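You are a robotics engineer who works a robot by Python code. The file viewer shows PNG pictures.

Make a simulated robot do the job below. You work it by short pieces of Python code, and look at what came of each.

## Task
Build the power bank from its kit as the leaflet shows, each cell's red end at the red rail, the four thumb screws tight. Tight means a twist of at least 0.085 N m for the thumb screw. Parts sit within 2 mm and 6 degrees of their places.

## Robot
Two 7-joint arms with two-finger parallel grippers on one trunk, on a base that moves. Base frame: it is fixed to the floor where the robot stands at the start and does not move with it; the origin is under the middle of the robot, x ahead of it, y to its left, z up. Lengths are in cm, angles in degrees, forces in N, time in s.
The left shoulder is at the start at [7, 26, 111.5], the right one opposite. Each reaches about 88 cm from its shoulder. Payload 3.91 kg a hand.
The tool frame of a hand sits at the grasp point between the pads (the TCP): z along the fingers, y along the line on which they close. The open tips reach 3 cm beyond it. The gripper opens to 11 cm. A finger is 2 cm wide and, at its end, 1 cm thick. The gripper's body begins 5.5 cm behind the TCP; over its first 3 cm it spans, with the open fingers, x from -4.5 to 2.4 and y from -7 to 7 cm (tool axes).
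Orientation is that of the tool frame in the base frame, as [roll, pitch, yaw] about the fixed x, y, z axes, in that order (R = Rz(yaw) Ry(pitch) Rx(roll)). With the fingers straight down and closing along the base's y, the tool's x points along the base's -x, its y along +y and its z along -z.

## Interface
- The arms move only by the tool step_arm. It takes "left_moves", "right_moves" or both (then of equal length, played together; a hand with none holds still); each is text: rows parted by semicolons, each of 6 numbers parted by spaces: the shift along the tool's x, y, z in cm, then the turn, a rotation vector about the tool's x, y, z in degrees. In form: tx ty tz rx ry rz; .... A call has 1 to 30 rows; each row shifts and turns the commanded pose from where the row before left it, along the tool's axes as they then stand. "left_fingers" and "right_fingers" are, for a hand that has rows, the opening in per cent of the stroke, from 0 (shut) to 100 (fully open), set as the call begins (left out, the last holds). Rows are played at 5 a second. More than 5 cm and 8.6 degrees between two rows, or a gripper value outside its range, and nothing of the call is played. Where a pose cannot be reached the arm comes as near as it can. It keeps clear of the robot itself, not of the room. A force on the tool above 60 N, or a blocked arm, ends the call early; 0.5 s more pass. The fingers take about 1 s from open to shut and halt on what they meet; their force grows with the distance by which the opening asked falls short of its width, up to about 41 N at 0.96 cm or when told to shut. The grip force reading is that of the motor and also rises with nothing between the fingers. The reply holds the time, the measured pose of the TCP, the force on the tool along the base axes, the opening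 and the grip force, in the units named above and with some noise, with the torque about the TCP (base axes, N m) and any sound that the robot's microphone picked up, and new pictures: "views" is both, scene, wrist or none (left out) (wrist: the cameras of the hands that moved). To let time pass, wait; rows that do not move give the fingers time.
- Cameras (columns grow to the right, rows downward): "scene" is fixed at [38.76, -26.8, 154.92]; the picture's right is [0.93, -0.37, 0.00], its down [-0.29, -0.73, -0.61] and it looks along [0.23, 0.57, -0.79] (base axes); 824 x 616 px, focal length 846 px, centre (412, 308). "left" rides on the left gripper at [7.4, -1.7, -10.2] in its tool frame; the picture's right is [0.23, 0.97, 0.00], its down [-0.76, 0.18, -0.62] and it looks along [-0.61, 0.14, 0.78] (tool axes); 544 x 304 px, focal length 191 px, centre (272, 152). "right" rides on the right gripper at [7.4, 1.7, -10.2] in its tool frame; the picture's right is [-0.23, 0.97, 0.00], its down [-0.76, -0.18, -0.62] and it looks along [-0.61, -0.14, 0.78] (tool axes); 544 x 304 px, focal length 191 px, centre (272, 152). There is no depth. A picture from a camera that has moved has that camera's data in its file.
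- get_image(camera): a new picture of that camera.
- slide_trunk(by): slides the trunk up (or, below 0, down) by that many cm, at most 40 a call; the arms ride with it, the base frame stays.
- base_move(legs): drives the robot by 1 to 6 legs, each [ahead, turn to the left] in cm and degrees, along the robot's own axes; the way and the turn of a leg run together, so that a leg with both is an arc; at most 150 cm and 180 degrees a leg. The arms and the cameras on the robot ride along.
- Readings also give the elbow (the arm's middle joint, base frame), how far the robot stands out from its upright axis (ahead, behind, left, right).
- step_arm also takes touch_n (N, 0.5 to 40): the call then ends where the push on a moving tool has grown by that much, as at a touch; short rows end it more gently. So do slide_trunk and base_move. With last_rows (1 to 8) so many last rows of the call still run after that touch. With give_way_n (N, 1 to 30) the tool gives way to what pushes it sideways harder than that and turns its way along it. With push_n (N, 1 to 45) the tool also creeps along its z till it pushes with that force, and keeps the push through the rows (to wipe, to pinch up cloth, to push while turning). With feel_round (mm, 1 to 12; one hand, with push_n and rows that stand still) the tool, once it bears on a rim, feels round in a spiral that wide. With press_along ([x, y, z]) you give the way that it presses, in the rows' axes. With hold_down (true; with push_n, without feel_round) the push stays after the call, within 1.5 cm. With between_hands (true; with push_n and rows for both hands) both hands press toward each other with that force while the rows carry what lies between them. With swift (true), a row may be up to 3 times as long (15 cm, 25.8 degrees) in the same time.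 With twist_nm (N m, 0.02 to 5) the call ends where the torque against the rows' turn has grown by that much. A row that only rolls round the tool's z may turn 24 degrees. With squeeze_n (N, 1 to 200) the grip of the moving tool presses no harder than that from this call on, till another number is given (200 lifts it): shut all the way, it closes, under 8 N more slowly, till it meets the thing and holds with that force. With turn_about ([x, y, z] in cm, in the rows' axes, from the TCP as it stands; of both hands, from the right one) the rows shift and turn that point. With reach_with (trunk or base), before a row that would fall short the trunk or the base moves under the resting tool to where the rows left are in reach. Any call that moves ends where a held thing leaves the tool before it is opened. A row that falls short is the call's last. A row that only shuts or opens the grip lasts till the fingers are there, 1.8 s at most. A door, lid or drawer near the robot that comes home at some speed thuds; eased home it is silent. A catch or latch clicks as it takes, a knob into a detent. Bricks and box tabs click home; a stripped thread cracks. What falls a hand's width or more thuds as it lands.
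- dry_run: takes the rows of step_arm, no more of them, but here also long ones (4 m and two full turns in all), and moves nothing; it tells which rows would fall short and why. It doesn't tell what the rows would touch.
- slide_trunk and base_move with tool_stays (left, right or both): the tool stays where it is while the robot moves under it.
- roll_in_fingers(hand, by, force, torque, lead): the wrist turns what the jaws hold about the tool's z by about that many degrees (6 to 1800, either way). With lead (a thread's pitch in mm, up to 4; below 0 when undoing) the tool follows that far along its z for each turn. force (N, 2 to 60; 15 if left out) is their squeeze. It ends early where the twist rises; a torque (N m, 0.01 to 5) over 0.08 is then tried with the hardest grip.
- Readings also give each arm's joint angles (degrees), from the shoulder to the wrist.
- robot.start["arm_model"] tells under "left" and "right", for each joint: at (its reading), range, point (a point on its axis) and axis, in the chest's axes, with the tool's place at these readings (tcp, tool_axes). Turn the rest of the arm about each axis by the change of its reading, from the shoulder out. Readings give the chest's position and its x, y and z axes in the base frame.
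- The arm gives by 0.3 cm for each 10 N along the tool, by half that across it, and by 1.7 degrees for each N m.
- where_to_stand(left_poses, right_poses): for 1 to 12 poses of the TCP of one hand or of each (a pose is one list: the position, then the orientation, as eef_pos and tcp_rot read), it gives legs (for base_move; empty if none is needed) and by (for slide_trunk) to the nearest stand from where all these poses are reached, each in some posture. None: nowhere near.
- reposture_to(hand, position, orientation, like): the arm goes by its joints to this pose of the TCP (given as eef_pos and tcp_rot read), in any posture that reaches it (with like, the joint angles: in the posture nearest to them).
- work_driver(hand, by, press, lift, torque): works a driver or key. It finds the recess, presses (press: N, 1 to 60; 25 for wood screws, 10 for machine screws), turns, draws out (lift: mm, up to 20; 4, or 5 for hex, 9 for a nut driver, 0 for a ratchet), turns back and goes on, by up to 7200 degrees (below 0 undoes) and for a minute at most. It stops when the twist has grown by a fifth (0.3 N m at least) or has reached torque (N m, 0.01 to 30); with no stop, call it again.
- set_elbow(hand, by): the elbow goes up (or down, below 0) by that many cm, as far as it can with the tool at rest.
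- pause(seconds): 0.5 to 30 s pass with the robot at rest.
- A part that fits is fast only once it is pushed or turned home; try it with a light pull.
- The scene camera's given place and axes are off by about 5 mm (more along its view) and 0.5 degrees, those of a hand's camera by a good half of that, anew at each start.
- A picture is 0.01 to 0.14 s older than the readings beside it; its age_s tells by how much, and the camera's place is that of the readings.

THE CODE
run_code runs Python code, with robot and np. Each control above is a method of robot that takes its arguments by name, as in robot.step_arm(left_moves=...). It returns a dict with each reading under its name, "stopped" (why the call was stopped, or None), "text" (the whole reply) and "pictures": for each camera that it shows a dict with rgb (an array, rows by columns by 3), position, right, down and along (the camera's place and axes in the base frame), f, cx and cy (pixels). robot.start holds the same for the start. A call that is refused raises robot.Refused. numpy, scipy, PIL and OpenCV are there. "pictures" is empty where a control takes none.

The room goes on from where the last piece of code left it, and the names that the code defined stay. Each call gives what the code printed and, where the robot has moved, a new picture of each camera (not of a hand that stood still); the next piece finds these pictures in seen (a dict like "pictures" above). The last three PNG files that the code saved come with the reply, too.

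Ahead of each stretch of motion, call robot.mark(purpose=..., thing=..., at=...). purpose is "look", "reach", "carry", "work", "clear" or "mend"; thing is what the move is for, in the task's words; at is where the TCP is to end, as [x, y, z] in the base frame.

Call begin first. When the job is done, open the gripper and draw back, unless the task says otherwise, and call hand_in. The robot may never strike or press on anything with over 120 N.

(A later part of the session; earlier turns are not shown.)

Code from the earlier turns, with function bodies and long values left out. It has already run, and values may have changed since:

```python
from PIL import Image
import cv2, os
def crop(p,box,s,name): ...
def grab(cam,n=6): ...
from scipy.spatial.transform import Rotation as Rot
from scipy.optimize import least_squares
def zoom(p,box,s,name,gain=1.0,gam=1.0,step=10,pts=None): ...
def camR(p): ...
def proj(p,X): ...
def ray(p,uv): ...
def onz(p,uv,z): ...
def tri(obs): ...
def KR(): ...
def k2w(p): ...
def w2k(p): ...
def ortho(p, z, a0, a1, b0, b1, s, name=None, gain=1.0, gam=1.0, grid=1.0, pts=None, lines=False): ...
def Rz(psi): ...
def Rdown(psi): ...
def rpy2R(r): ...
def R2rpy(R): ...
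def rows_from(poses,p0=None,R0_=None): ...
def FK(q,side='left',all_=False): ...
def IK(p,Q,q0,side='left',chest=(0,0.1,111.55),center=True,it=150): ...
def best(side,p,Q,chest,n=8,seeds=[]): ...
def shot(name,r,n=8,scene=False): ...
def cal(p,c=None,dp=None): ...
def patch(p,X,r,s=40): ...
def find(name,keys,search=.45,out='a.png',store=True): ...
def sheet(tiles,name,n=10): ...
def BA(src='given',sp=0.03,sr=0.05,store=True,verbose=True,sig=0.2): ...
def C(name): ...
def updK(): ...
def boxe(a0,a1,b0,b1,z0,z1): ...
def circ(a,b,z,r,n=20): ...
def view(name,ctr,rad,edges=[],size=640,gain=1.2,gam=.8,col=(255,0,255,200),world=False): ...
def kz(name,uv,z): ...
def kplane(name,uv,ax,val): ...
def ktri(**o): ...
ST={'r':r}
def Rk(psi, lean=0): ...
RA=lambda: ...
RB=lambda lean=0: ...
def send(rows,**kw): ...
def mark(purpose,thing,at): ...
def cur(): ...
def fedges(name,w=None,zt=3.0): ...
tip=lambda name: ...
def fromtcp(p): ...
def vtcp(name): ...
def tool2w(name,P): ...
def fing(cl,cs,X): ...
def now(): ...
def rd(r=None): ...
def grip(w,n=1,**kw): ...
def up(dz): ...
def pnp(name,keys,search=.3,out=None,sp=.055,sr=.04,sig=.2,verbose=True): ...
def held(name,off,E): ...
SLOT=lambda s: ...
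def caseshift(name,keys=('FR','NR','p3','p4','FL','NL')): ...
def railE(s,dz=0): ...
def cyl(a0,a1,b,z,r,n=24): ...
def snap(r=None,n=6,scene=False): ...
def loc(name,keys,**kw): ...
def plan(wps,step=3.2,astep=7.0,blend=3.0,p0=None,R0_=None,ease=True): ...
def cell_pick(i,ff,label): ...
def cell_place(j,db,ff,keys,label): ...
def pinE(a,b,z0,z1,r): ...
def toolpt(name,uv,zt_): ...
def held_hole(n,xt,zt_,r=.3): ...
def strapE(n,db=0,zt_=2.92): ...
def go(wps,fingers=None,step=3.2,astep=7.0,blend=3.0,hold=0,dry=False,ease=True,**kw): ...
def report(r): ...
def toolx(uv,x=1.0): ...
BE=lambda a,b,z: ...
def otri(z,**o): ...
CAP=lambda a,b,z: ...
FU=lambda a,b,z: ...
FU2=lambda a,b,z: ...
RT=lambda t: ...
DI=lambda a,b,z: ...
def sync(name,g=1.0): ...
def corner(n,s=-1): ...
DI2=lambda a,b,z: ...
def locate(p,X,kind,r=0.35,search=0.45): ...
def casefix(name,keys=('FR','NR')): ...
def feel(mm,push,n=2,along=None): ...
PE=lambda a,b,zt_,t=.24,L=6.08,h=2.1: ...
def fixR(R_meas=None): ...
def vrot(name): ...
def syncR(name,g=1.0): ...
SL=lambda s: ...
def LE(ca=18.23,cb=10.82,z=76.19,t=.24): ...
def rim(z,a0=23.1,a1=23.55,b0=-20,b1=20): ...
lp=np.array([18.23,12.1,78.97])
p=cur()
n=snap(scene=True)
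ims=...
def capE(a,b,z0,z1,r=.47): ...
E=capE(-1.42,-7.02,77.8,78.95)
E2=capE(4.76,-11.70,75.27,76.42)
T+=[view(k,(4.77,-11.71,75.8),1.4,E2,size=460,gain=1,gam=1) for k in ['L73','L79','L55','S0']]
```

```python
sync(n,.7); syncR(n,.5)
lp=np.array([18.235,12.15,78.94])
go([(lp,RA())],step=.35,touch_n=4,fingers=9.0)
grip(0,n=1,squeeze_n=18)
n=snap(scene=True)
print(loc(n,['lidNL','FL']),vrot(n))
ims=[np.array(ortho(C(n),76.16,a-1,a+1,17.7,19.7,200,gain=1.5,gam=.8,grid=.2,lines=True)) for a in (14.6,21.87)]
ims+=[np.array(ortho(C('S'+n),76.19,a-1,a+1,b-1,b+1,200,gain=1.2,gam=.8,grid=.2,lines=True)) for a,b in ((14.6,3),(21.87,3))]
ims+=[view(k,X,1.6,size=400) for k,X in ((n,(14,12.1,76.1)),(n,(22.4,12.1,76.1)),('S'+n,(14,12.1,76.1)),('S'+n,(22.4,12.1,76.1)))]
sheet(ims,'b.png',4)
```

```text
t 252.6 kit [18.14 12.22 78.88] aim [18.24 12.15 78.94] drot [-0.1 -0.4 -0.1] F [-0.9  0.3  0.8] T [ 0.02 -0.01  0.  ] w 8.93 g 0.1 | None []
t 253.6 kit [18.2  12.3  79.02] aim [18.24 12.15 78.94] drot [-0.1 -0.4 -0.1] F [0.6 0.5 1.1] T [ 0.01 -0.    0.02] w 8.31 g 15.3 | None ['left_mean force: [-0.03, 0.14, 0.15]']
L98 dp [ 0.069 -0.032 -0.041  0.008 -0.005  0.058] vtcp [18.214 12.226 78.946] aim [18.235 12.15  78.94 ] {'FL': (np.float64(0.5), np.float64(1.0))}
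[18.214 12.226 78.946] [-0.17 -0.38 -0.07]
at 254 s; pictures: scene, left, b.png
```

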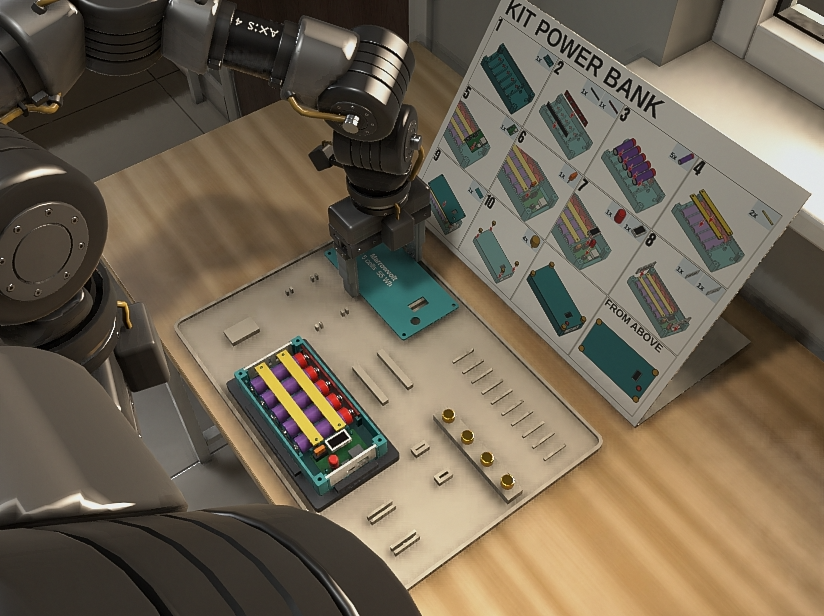

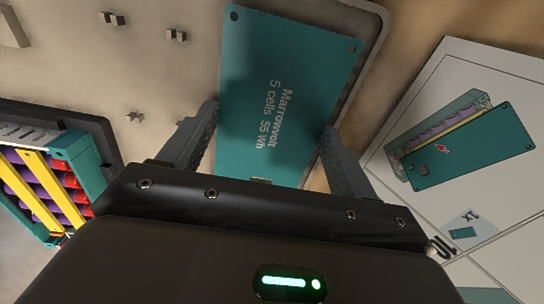

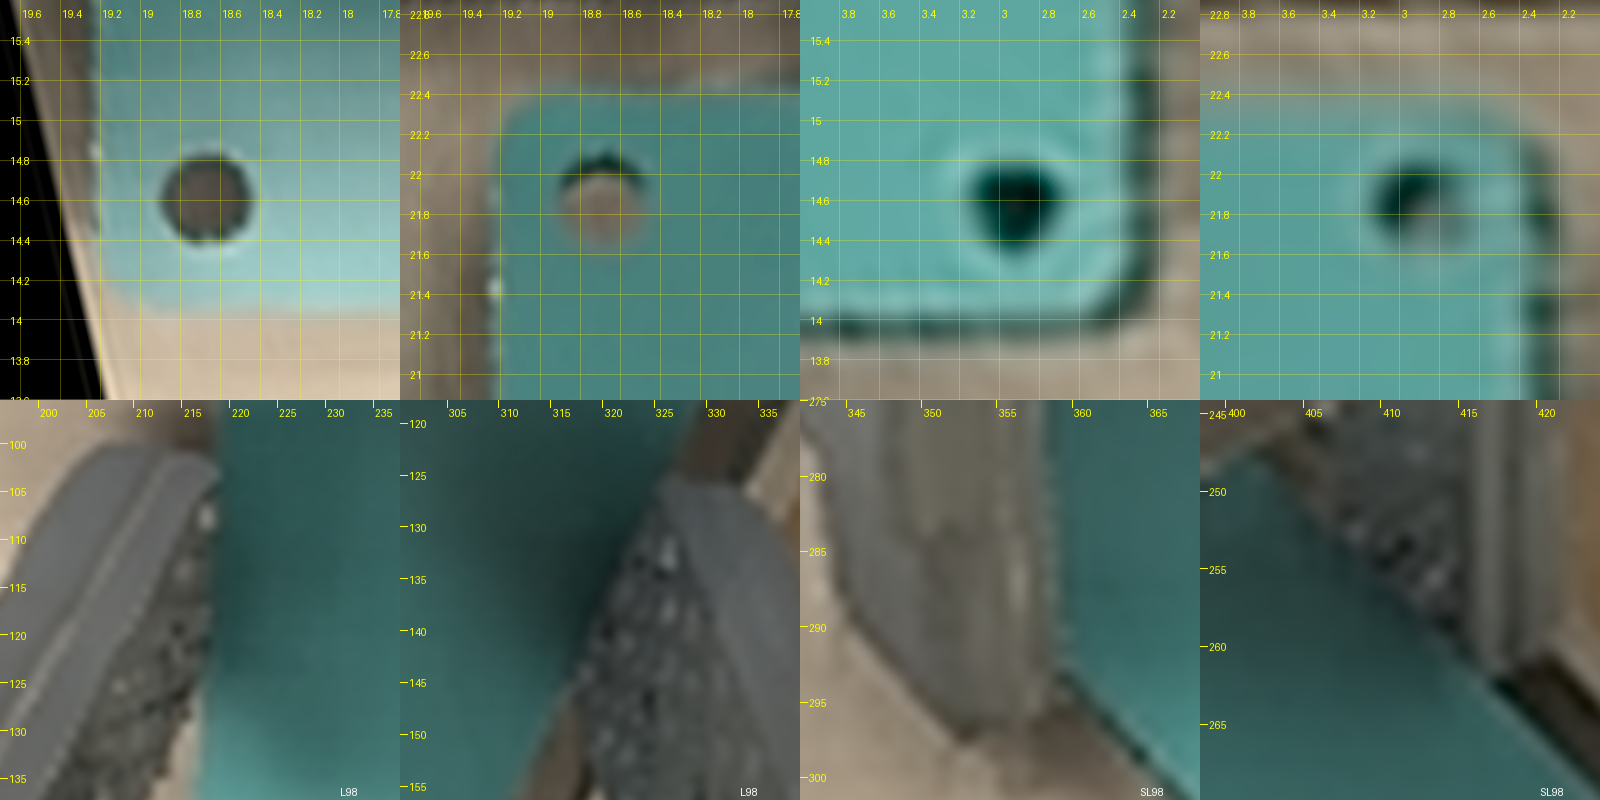

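```python
off=np.array([.025,-1.40,-2.79]); sync(n,.5); RL=Rk(-89.7)
tg=np.array([-.01-off[0],0-off[1],82.3])
mark('carry','lid',(tg[0],tg[1],81.62))
p=cur()
go([((p[0],p[1],84.0),RA()),((tg[0],tg[1],84.0),RL),(tg,RL)],blend=1.6,step=2.8,hold=1)
n=snap(scene=True)
Image.fromarray(C(n)['rgb']).resize((1088,608),Image.LANCZOS).save('a.png')
z=w2k(vtcp(n)[0])[2]+off[2]; print(z)
HO=[(-3.645,7.844),(3.645,7.844),(-3.645,-7.844),(3.645,-7.844)]
ims=[np.array(ortho(C(n),z,a-1,a+1,b-1,b+1,200,gain=1.5,gam=.8,grid=.2,lines=True)) for a,b in HO[:2]]
ims+=[np.array(ortho(C('S'+n),z,a-1,a+1,b-1,b+1,200,gain=1.2,gam=.8,grid=.2,lines=True)) for a,b in HO+[(-1.4,-7.03)]]
sheet(ims,'b.png',4)
```

```text
t 255.5 kit [12.64  8.89 84.07] aim [-0.03  1.4  82.3 ] drot [-0.1 -0.5 -0.3] F [ 0.1 -0.2 -0.3] T [-0.04  0.01 -0.02] w 6.91 g 0.1 | stopped in row 8 (left hand): the held thing left the tool; the commanded pose is now the measured one []
81.22747791879404
Traceback (most recent call last):
  File "code118", line 12, in <module>
    sheet(ims,'b.png',4)
    ~~~~~^^^^^^^^^^^^^^^
  File "code13", line 64, in sheet
    Image.fromarray(np.vstack([np.hstack(t[i:i+n]) for i in range(0,len(t),n)])).save(name)
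                               ~~~~~~~~~^^^^^^^^^^
ValueError: all the input array dimensions except for the concatenation axis must match exactly, but along dimension 0, the array at index 0 has size 399 and the array at index 2 has size 400
at 257 s; pictures: scene, left, a.png
```

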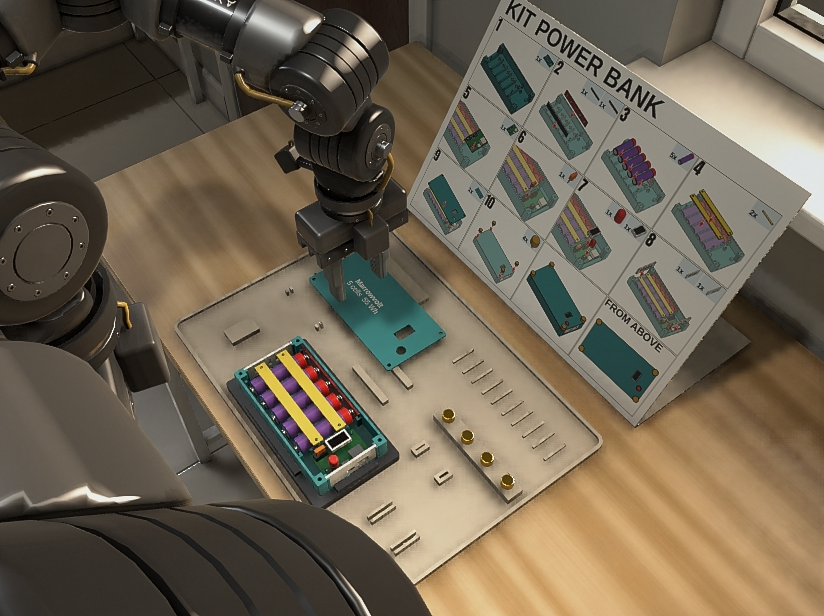

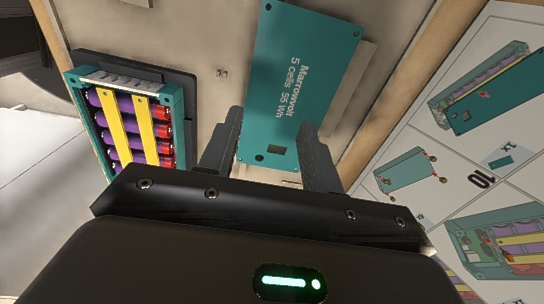

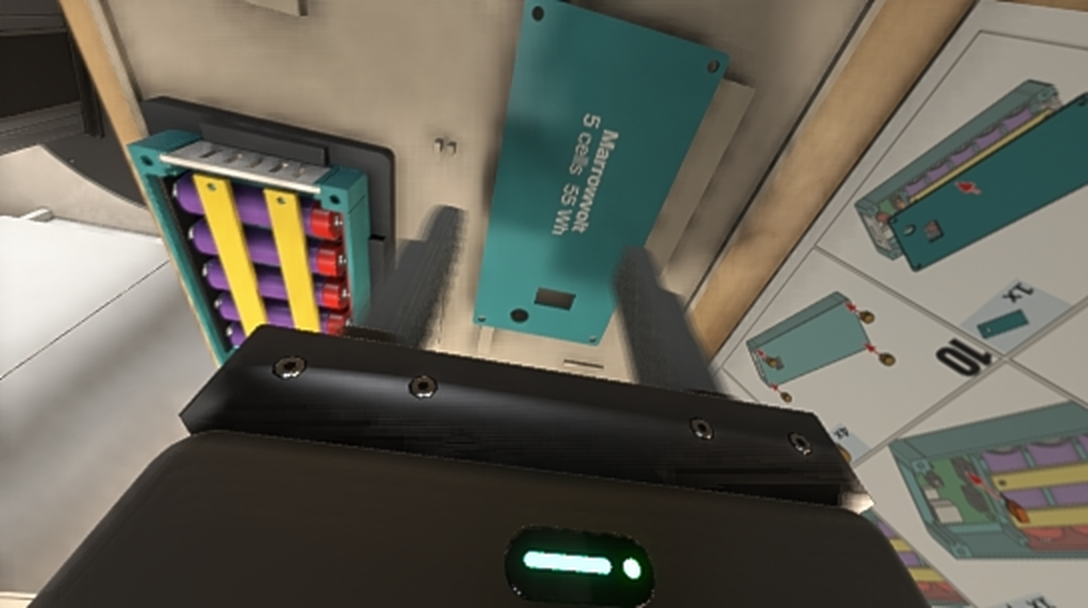

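```python
print(ST['r']['text'])
fixR(); ST['p']=np.array(ST['r']['left_eef_pos'],float)
n=snap(scene=True)
print(loc(n,['FL','NL'],out='c.png'),vrot(n))
ortho(C('S'+n),76.2,3,25,-8,22,45,'a.png',gain=1.1,gam=.9)
Image.fromarray(C(n)['rgb']).resize((1632,912),Image.LANCZOS).save('b.png')
```

```text
time_s: 255.5
left_eef_pos: [56.18, 32.83, 84.07]
left_tcp_rot: [179.5, 0.1, 104.4]
left_contact_force: [0.2, -0.2, -0.3]
left_torque: [-0.04, 0.0, -0.02]
left_width: 6.91
left_grasp_force: 0.1
left_joint angles: [103.4, 37.6, -116.6, 91.6, -71.2, 9.6, 67.6]
left_elbow: [37.94, 46.81, 117.74]
right_eef_pos: [31.71, 2.96, 111.12]
right_tcp_rot: [-179.8, 0.0, 180.0]
right_contact_force: [0.8, 0.3, -0.5]
right_torque: [0.03, 0.0, 0.0]
right_width: 10.99
right_grasp_force: 0.0
right_joint angles: [131.7, -1.6, -79.2, 112.0, -79.5, 41.5, -148.4]
right_elbow: [34.67, -22.07, 137.14]
left joints allow a turn about the tool's z of: [250.0, -100.0]
trunk travel left (down, up): [-62.1, 31.9]
robot x, y, heading: [-0.17, -0.1, -0.1]
stands out: [62.1, 28.4, 55.2, 32.3]
chest position: [0.16, 0.16, 111.48]
chest axes: [[1.0, 0.0, -0.0009], [0.0, 1.0, -0.0011], [0.0009, 0.0011, 1.0]]
stopped in row 8 (left hand): the held thing left the tool; the commanded pose is now the measured one
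L100 dp [-0.02   0.077  0.059  0.004  0.011 -0.019] vtcp [12.588  8.967 84.141] aim [12.644  8.89  84.07 ] {'FL': (np.float64(0.5), np.float64(0.2))}
[12.588  8.967 84.141] [0.03 0.11 0.06]
at 259 s; pictures: c.png, a.png, b.png
```

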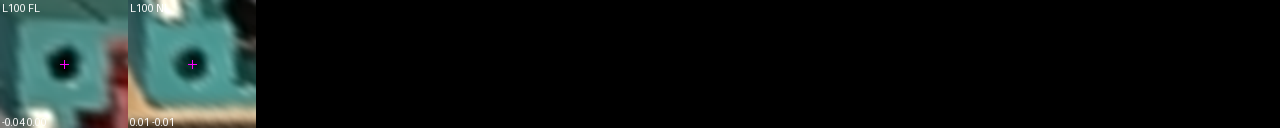

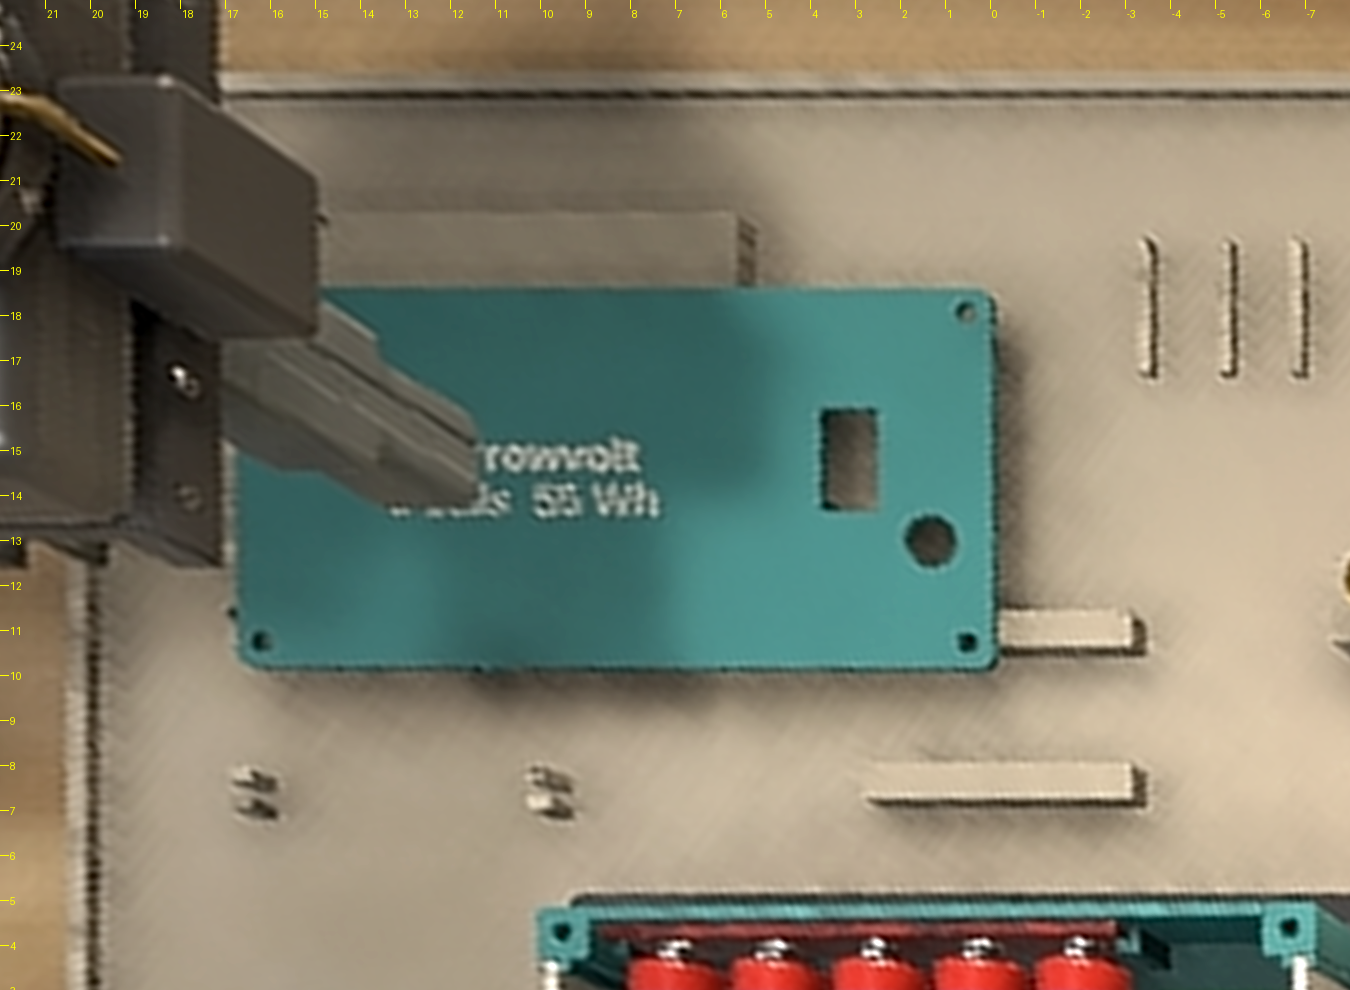

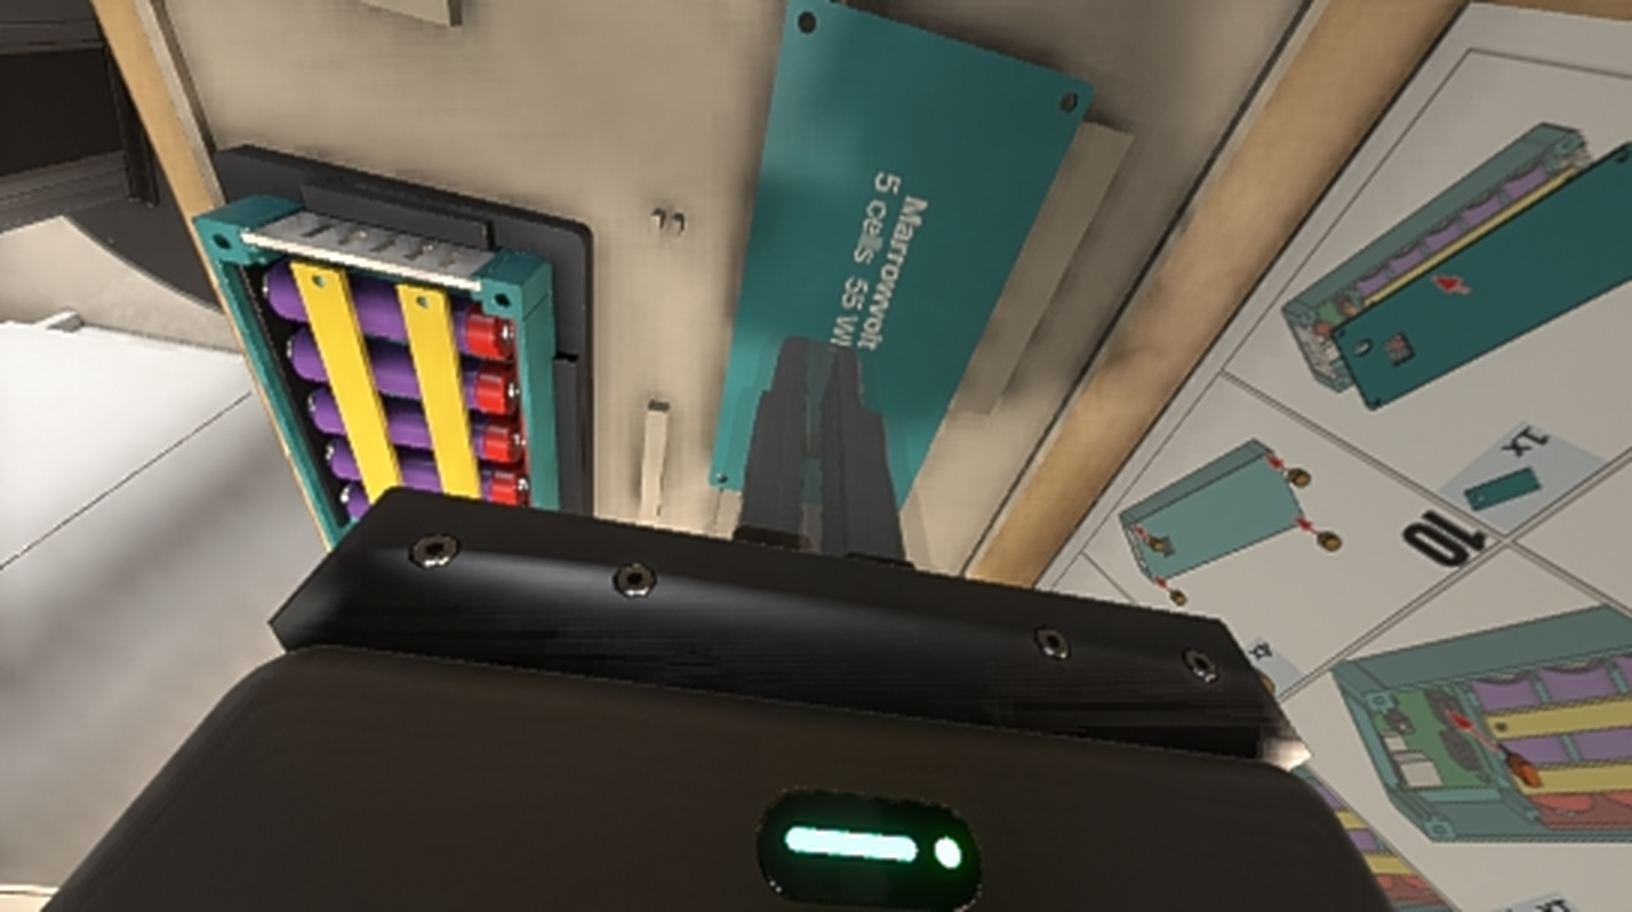

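```python
_o=ortho
def op(name,z,a,b,h=1.0,s=200,grid=.2,gain=1.3,gam=.8):
    im=np.array(_o(C(name),z,a-h,a+h,b-h,b+h,s,gain=gain,gam=gam,grid=grid,lines=True)); N=int(round(2*h*s)); return cv2.resize(im,(N,N))
s='S'+n
T=[op(n,76.19,10.8,16.2),op(n,76.19,18.1,16.2),op(n,76.19,10.8,.5),op(n,75.95,20.3,16,gain=1.8),op(n,75.95,20.3,5.8,gain=1.8),
   op(s,76.19,10.8,16.2),op(s,76.19,18.1,.5),op(s,76.19,10.8,.5),op(s,75.95,20.3,5.8,gain=1.6),op('S0',75.95,11,10,gain=1.2),op('SL97',75.95,11,10,gain=1.2),op('L97',75.95,11,10,gain=1.2)]
sheet(T,'a.png',4)
```

```text
at 259 s; pictures: a.png
```

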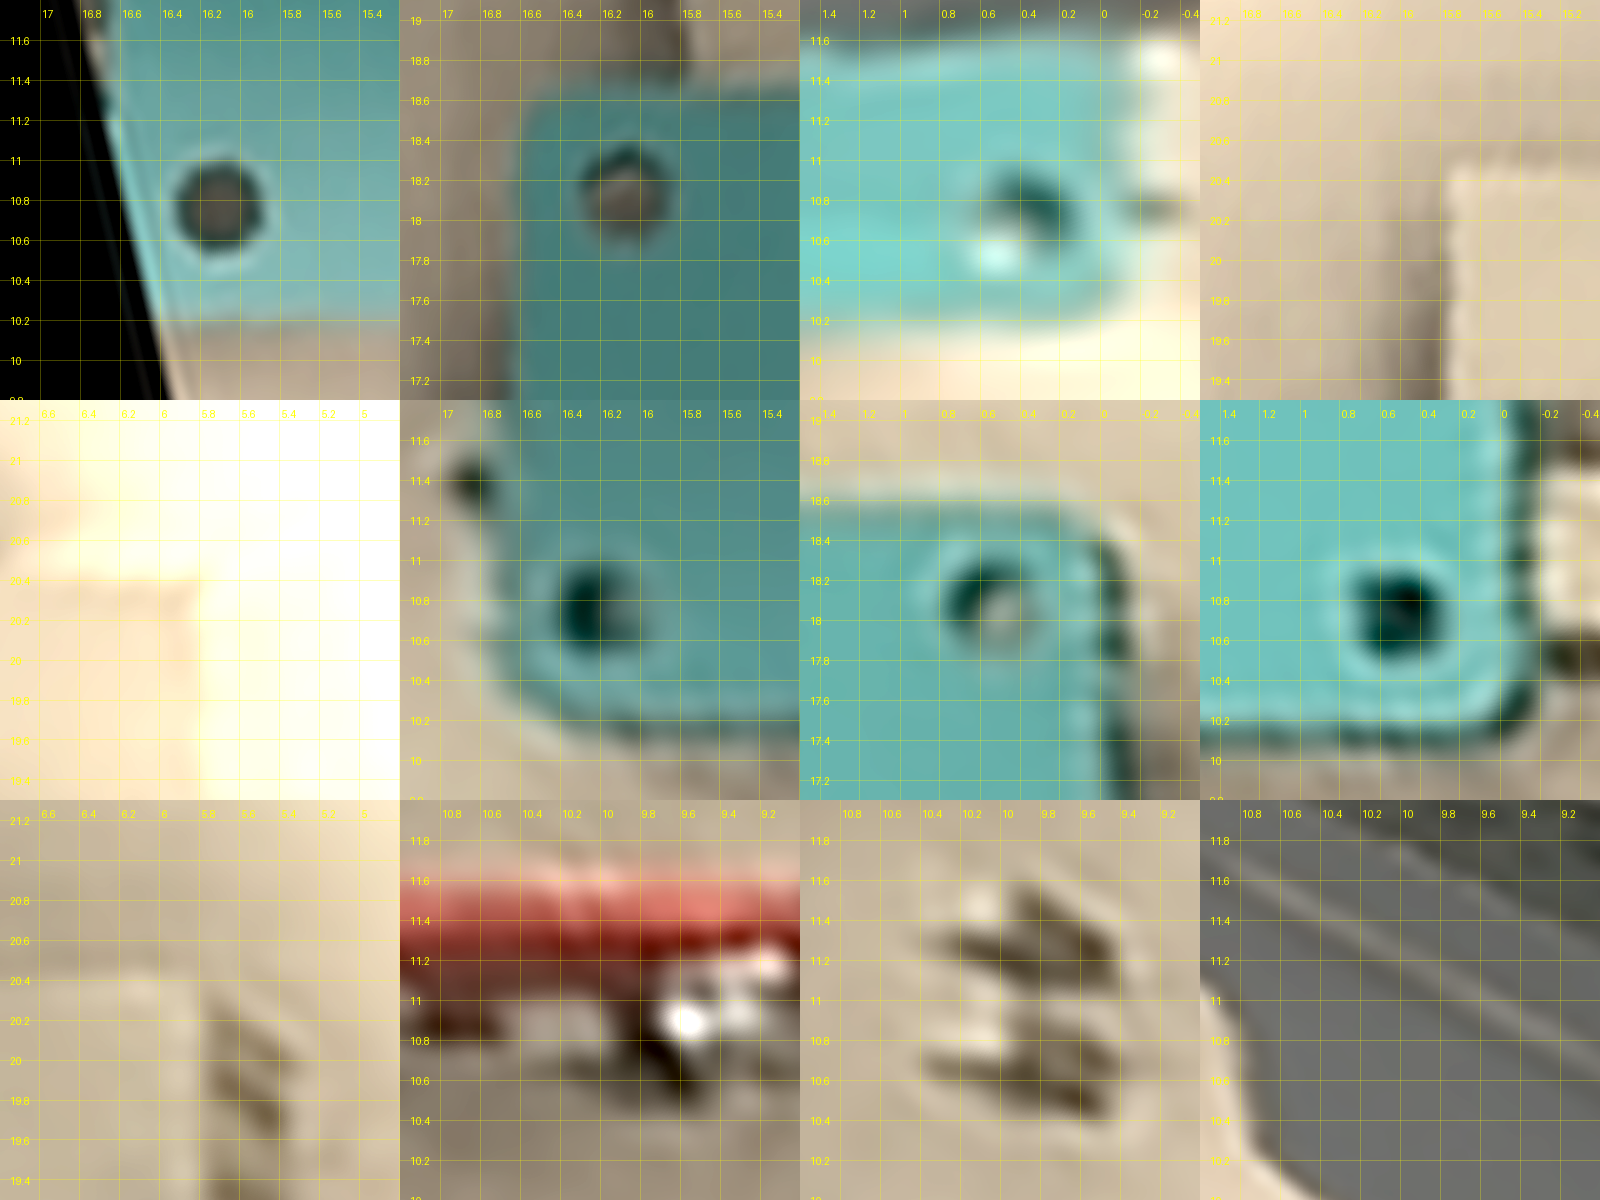

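```python
sync(n,.7)
mark('mend','lid',(16.6,8.33,78.67))
go([((15.35,8.33,82.0),RA()),((15.35,8.33,79.9),RA())],fingers=10.7,squeeze_n=200,blend=1.5,step=2,hold=2)
n=snap(scene=True)
print(loc(n,['FL'],out='c.png'),vrot(n))
s='S'+n
T=[op(n,75.95,20.3,8.3+5,h=2.5,s=80,grid=.5,gain=1.6),op(n,76.19,10.2,12,h=2.5,s=80,grid=.5,gain=1.6),op(n,75.65,23,13,h=2.5,s=80,grid=.5,gain=1.6)]
sheet(T,'a.png',3)
Image.fromarray(C(n)['rgb']).resize((1088,608),Image.LANCZOS).save('b.png')
```

```text
t 260.4 kit [15.3   8.37 79.88] aim [15.35  8.33 79.9 ] drot [-0.1  0.  -0.3] F [-1.  -0.3  0. ] T [-0.04 -0.03  0.  ] w 10.68 g 0.1 | None ['left_mean force: [-0.51, 0.1, -0.26]']
L101 dp [ 0.041 -0.007 -0.021  0.001 -0.006  0.004] vtcp [15.34   8.366 79.862] aim [15.35  8.33 79.9 ] {}
[15.34   8.366 79.862] [-0.11  0.   -0.25]
at 260 s; pictures: scene, left, c.png, a.png, b.png
```

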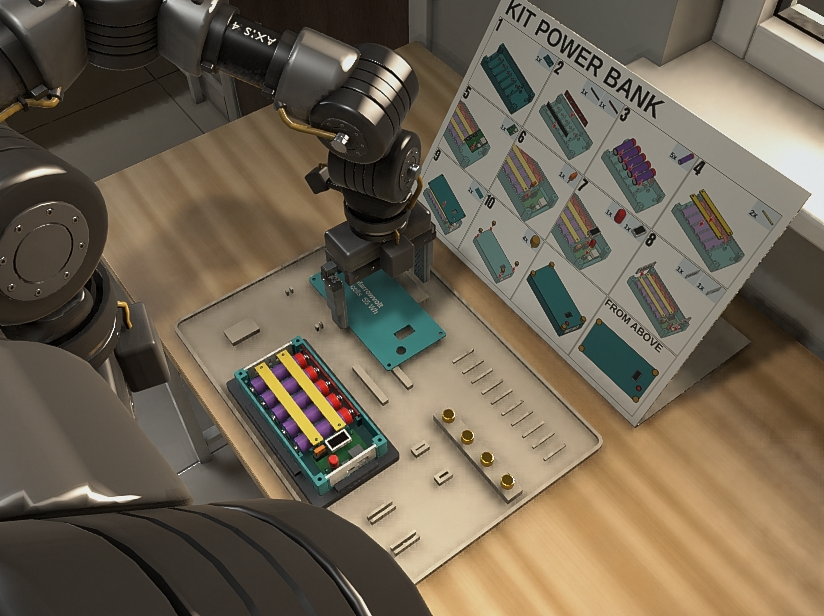

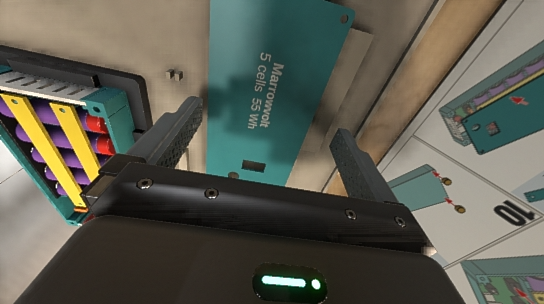

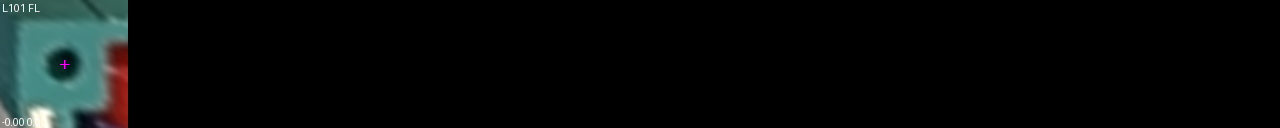

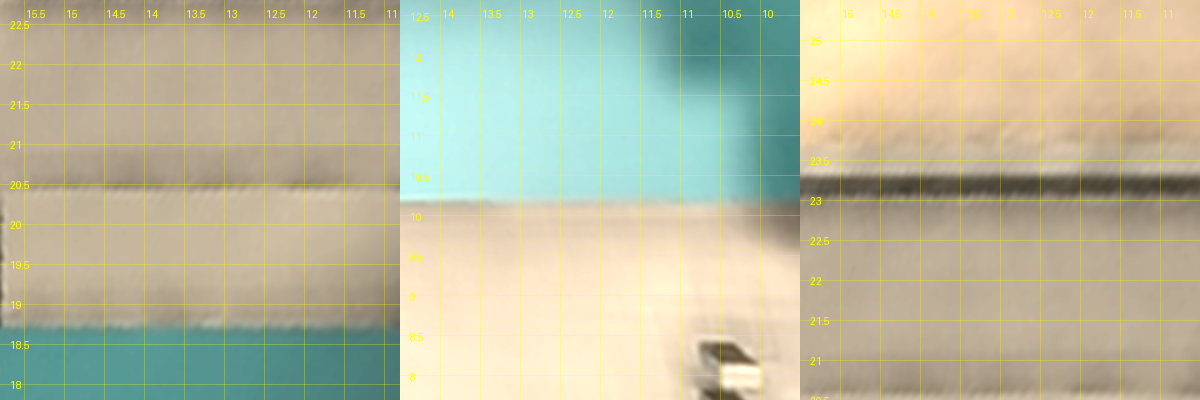

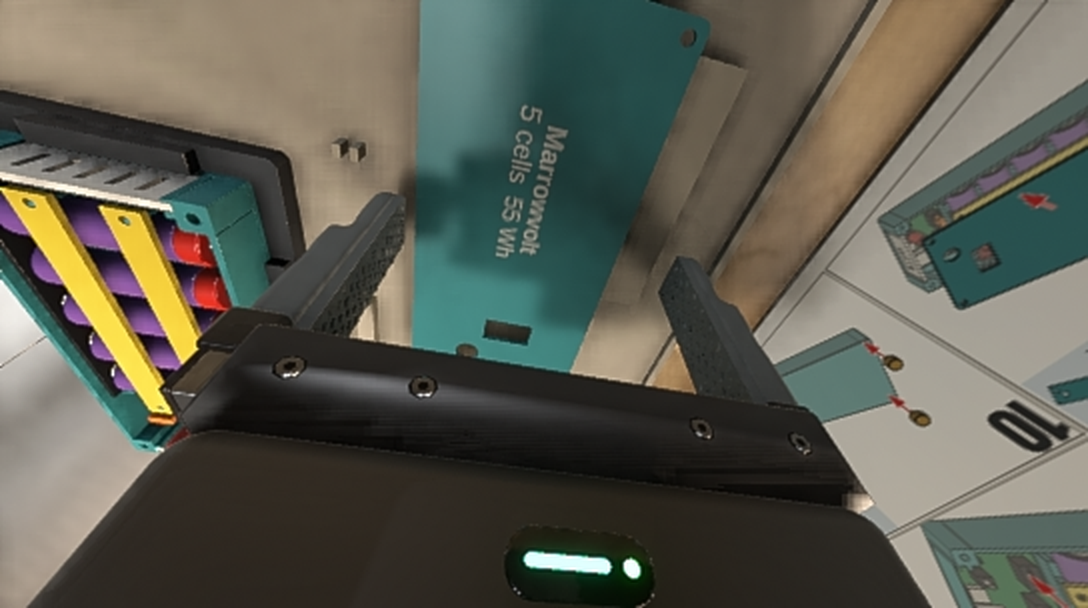

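```python
sync(n,.7)
r=go([((15.33,8.33,78.66),RA())],step=.3,touch_n=4)
if not r['stopped']:
    r=go([((16.62,8.33,78.66),RA())],step=.35,touch_n=5)
if not r['stopped']:
    grip(0,n=2,squeeze_n=200)
n=snap(scene=True); s='S'+n
print(loc(n,['FL']),vrot(n))
T=[op(n,76.19,20.25,16.2),op(s,76.19,13,.5),op(s,76.19,20.25,.5),op(s,76.19,13,16.2)]+[view(k,X,1.6,size=400) for k,X in ((n,(12.4,8.3,76.1)),(n,(20.8,8.3,76.1)),(s,(12.4,8.3,76.1)),(s,(20.8,8.3,76.1)))]
sheet(T,'a.png',4)
```

```text
t 262.4 kit [15.35  8.27 78.68] aim [15.33  8.33 78.66] drot [-0.1  0.  -0.3] F [-0.4  0.6 -1.1] T [-0.02  0.01 -0.01] w 10.68 g 0.1 | None []
t 263.9 kit [15.71  8.3  78.62] aim [16.62  8.33 78.66] drot [-0.1  0.2 -0.1] F [-1.4  0.9  0.4] T [ 0.02  0.   -0.01] w 10.74 g 1.2 | TOUCH stopped in row 5 ( []
L102 dp [-0.035 -0.008  0.034 -0.004  0.006 -0.003] vtcp [15.617  8.303 78.624] aim [15.719  8.33  78.66 ] {}
[15.617  8.303 78.624] [-0.12  0.25 -0.14]
at 265 s; pictures: scene, left, a.png
```

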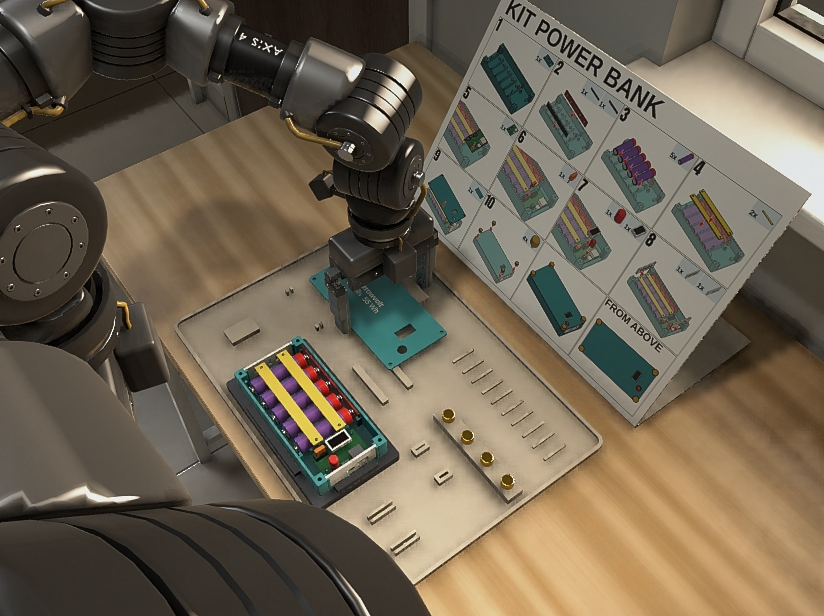

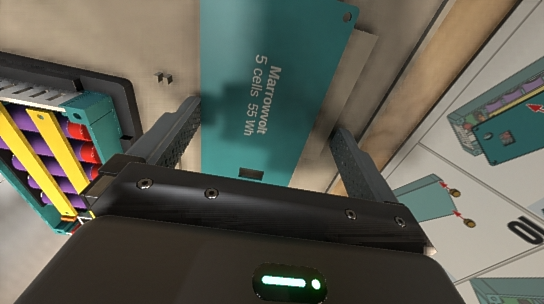

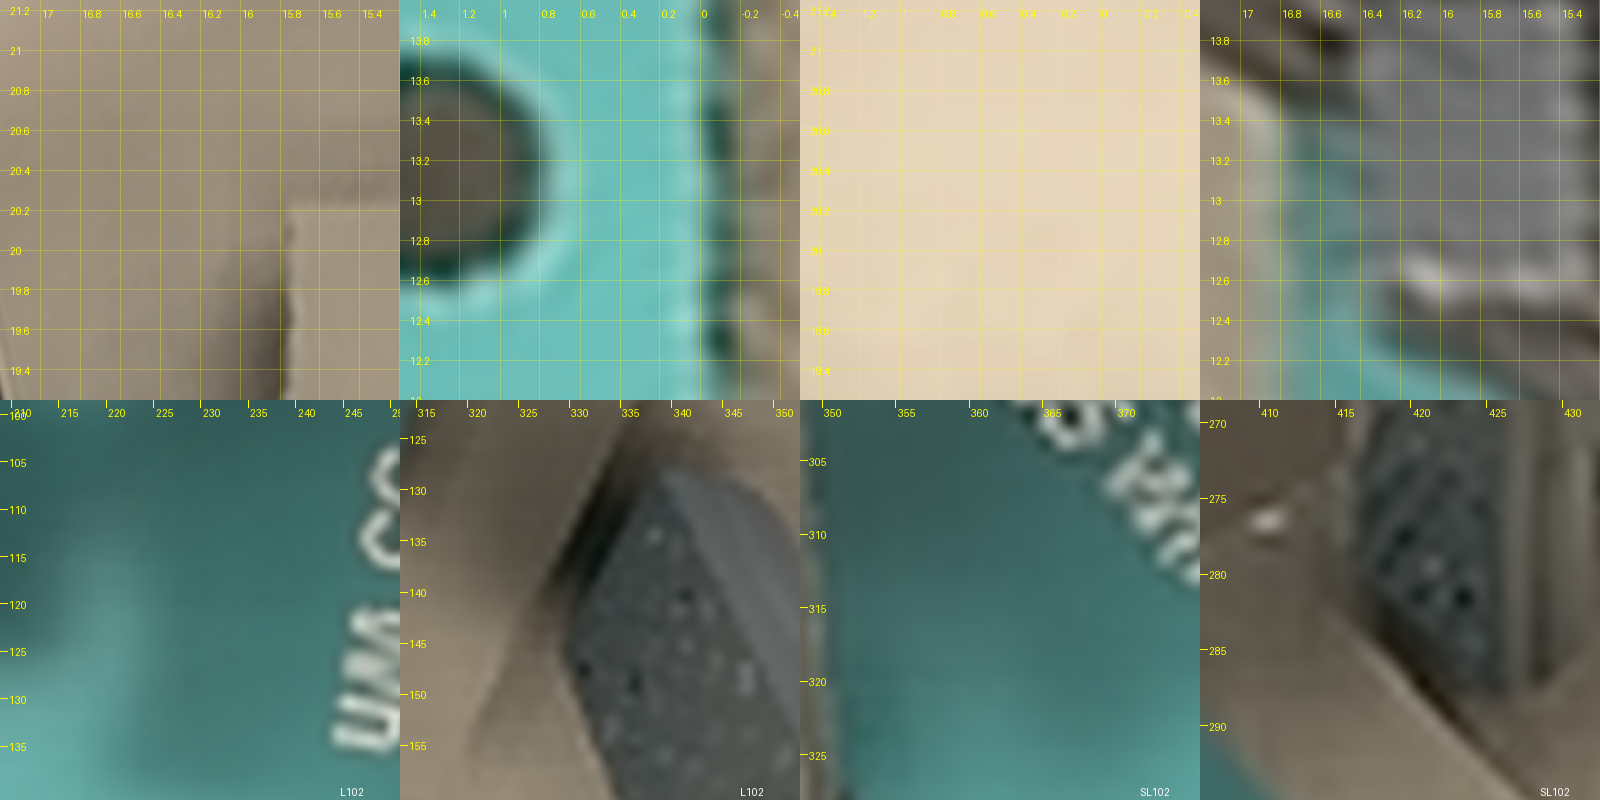

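```python
def kuv(name,a,b,z): return proj(C(name),k2w([a,b,z]))[0]
LM={'NL':(-3.645,7.844),'FL':(3.645,7.844),'NR':(-3.645,-7.844),'FR':(3.645,-7.844),'B':(-1.40,-7.03)}
def lidfit(obs,x0,prior=(10,10,10,10,10,10)):
    x0=np.array(x0,float)
    def P(x,k): return x[:3]+Rot.from_rotvec(x[3:],degrees=True).apply([*LM[k],0])
    def res(x): return np.r_[np.concatenate([(proj(C(nm),k2w(P(x,k)))[0]-uv)/.25 for nm,k,uv in obs]),(x-x0)/np.array(prior)]
    r=least_squares(res,x0); sd=np.sqrt(np.diag(np.linalg.inv(r.jac.T@r.jac)))
    print('lid',r.x.round(3),'sd',sd.round(2),'res',(r.fun[:-6]*.25).round(1)); return r.x
obs=[('L100','NL',kuv('L100',10.77,16.11,76.19)),('L100','FL',kuv('L100',18.13,16.08,76.19)),('L100','NR',kuv('L100',10.72,.38,76.19)),
     ('SL100','NL',kuv('SL100',10.73,16.19,76.19)),('SL100','FR',kuv('SL100',18.05,.53,76.19)),('SL100','NR',kuv('SL100',10.73,.5,76.19))]
lidfit(obs,(14.4,8.3,76.2,0,0,0))
obs0=[('L97','NL',kuv('L97',14.615,18.67,76.19)),('L97','FL',kuv('L97',21.86,18.67,76.19)),('S0','NL',kuv('S0',14.57,18.66,76.19)),('S0','NR',kuv('S0',14.58,2.96,76.19)),('S0','FR',kuv('S0',21.85,2.96,76.19))]
lidfit(obs0,(18.2,10.8,76.2,0,0,0))
T=[view(k,X,2,size=460,gain=1.5) for k,X in (('L41',(14,17,76.1)),('L36',(14,17,76.1)),('L55',(14,6,76.1)),('L16',(14,6,76.1)),(s,(10.3,1,76.1)),(s,(18.6,1,76.1)),('SL100',(10.3,1,76.1)),('L100',(18.6,15.5,76.1)))]
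sheet(T,'a.png',4)
ortho(C(s),76.25,6,23,-5,20,50,'b.png',gain=1.1,gam=.9)
```

```text
lid [14.369  8.262 76.327 -0.024 -0.975 -0.231] sd [0.01 0.01 0.03 0.19 0.38 0.08] res [-0.1 -0.2 -0.  -0.1 -0.2  0.1  0.4 -0.1  0.2 -0.1  0.1  0.2]
lid [18.241 10.822 76.143 -0.084  0.246 -0.044] sd [0.01 0.01 0.03 0.19 0.39 0.09] res [-0.1 -0.1  0.1  0.   0.2  0.1 -0.  -0.1  0.1  0.1]
at 265 s; pictures: a.png, b.png
```

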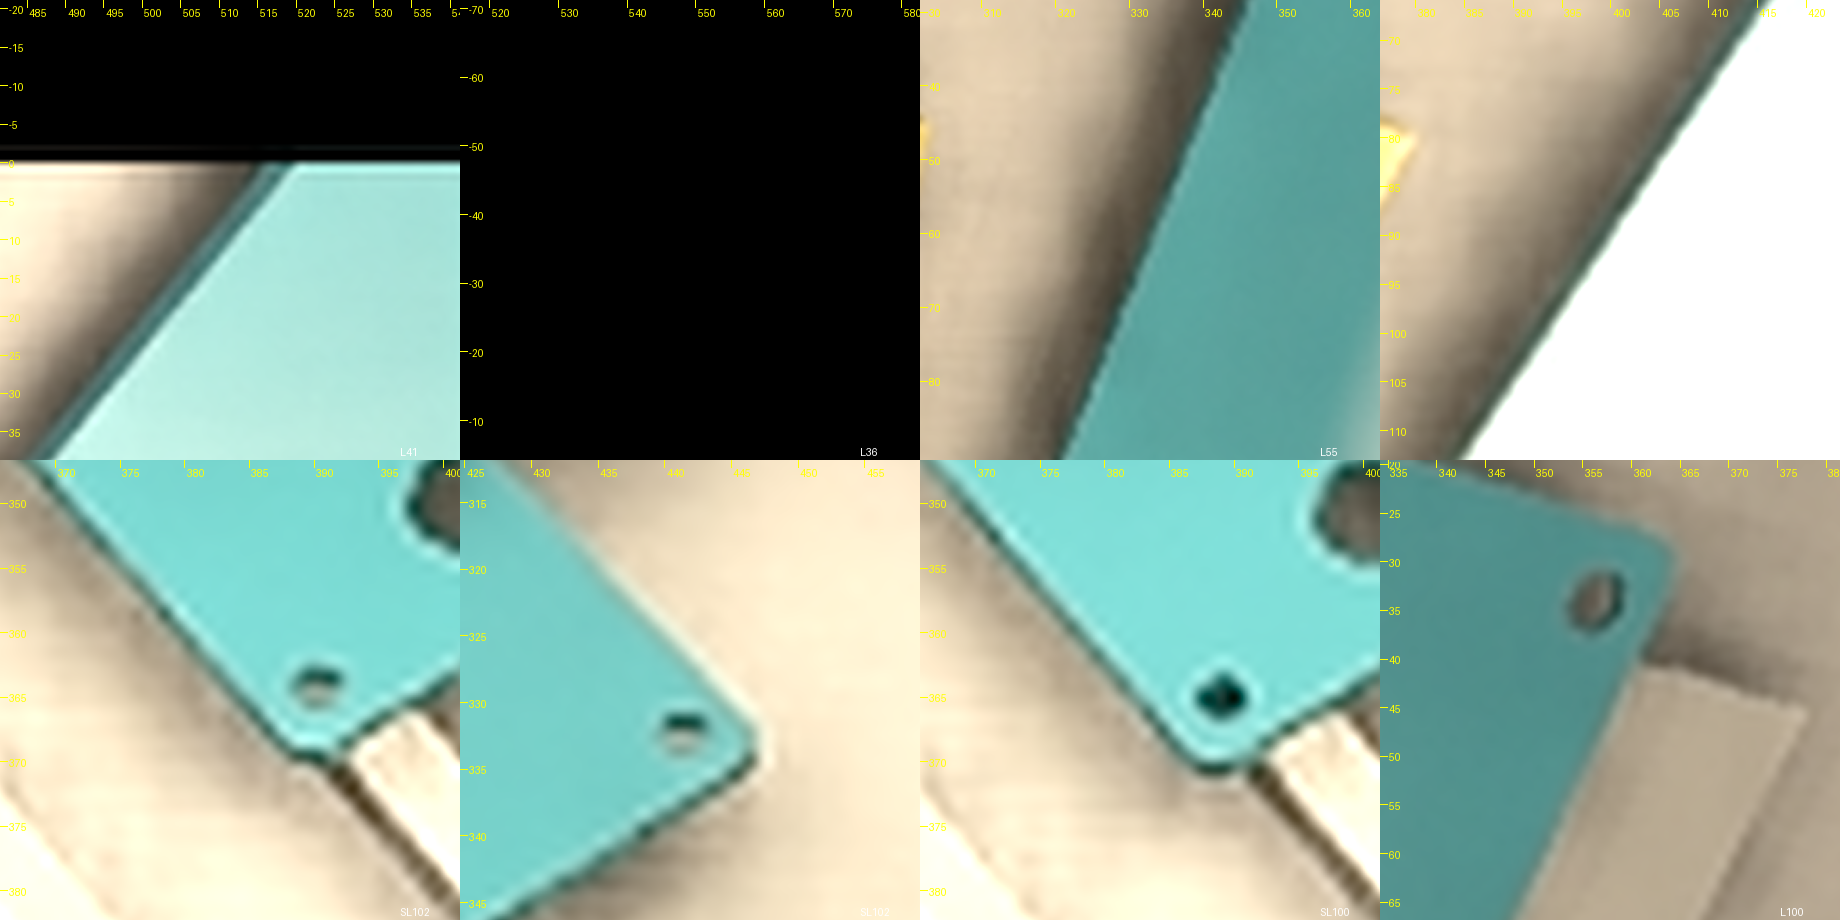

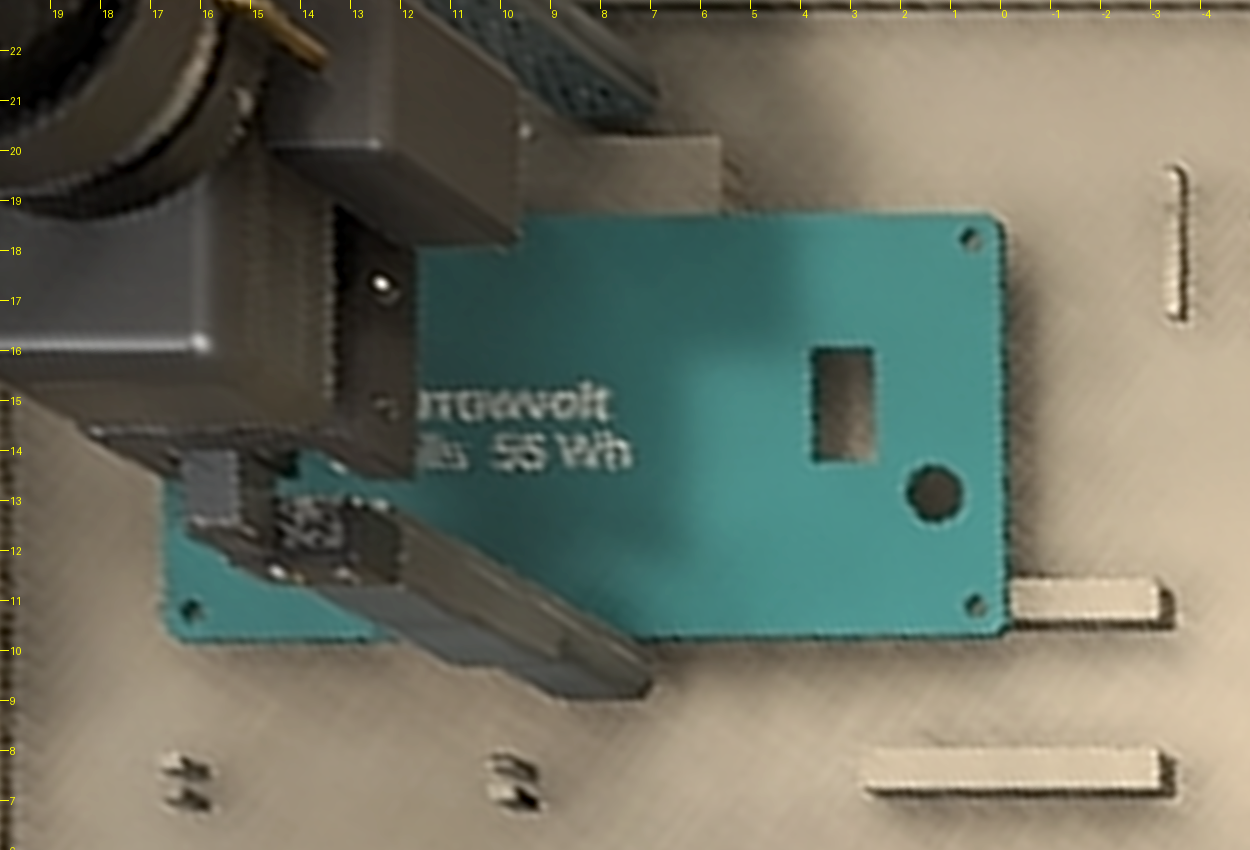

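```python
sync(n,.8); RG=Rk(-89.65,1.0)
mark('mend','lid',(14.43,4.5,78.8))
go([((15.33,8.1,78.7),RA()),((15.33,4.5,78.8),RG),((14.43,4.5,78.8),RG)],step=.7,blend=.3,touch_n=5)
n=snap(scene=True); s='S'+n
print(loc(n,['FL']),vrot(n))
ortho(C(s),76.3,6,23,-5,20,50,'b.png',gain=1.1,gam=.9)
Image.fromarray(C(n)['rgb']).resize((1088,608),Image.LANCZOS).save('a.png')
```

```text
t 267.3 kit [14.55  4.44 78.85] aim [14.43  4.5  78.8 ] drot [ 0.  -0.2 -0.1] F [-0.2 -0.3 -0.1] T [-0.04 -0.04  0.  ] w 10.71 g 0.1 | None []
L103 dp [-0.032  0.044 -0.003  0.004  0.003 -0.005] vtcp [14.533  4.472 78.812] aim [14.43  4.5  78.8 ] {}
[14.533  4.472 78.812] [ 0.07 -0.2  -0.06]
at 267 s; pictures: scene, left, b.png, a.png
```

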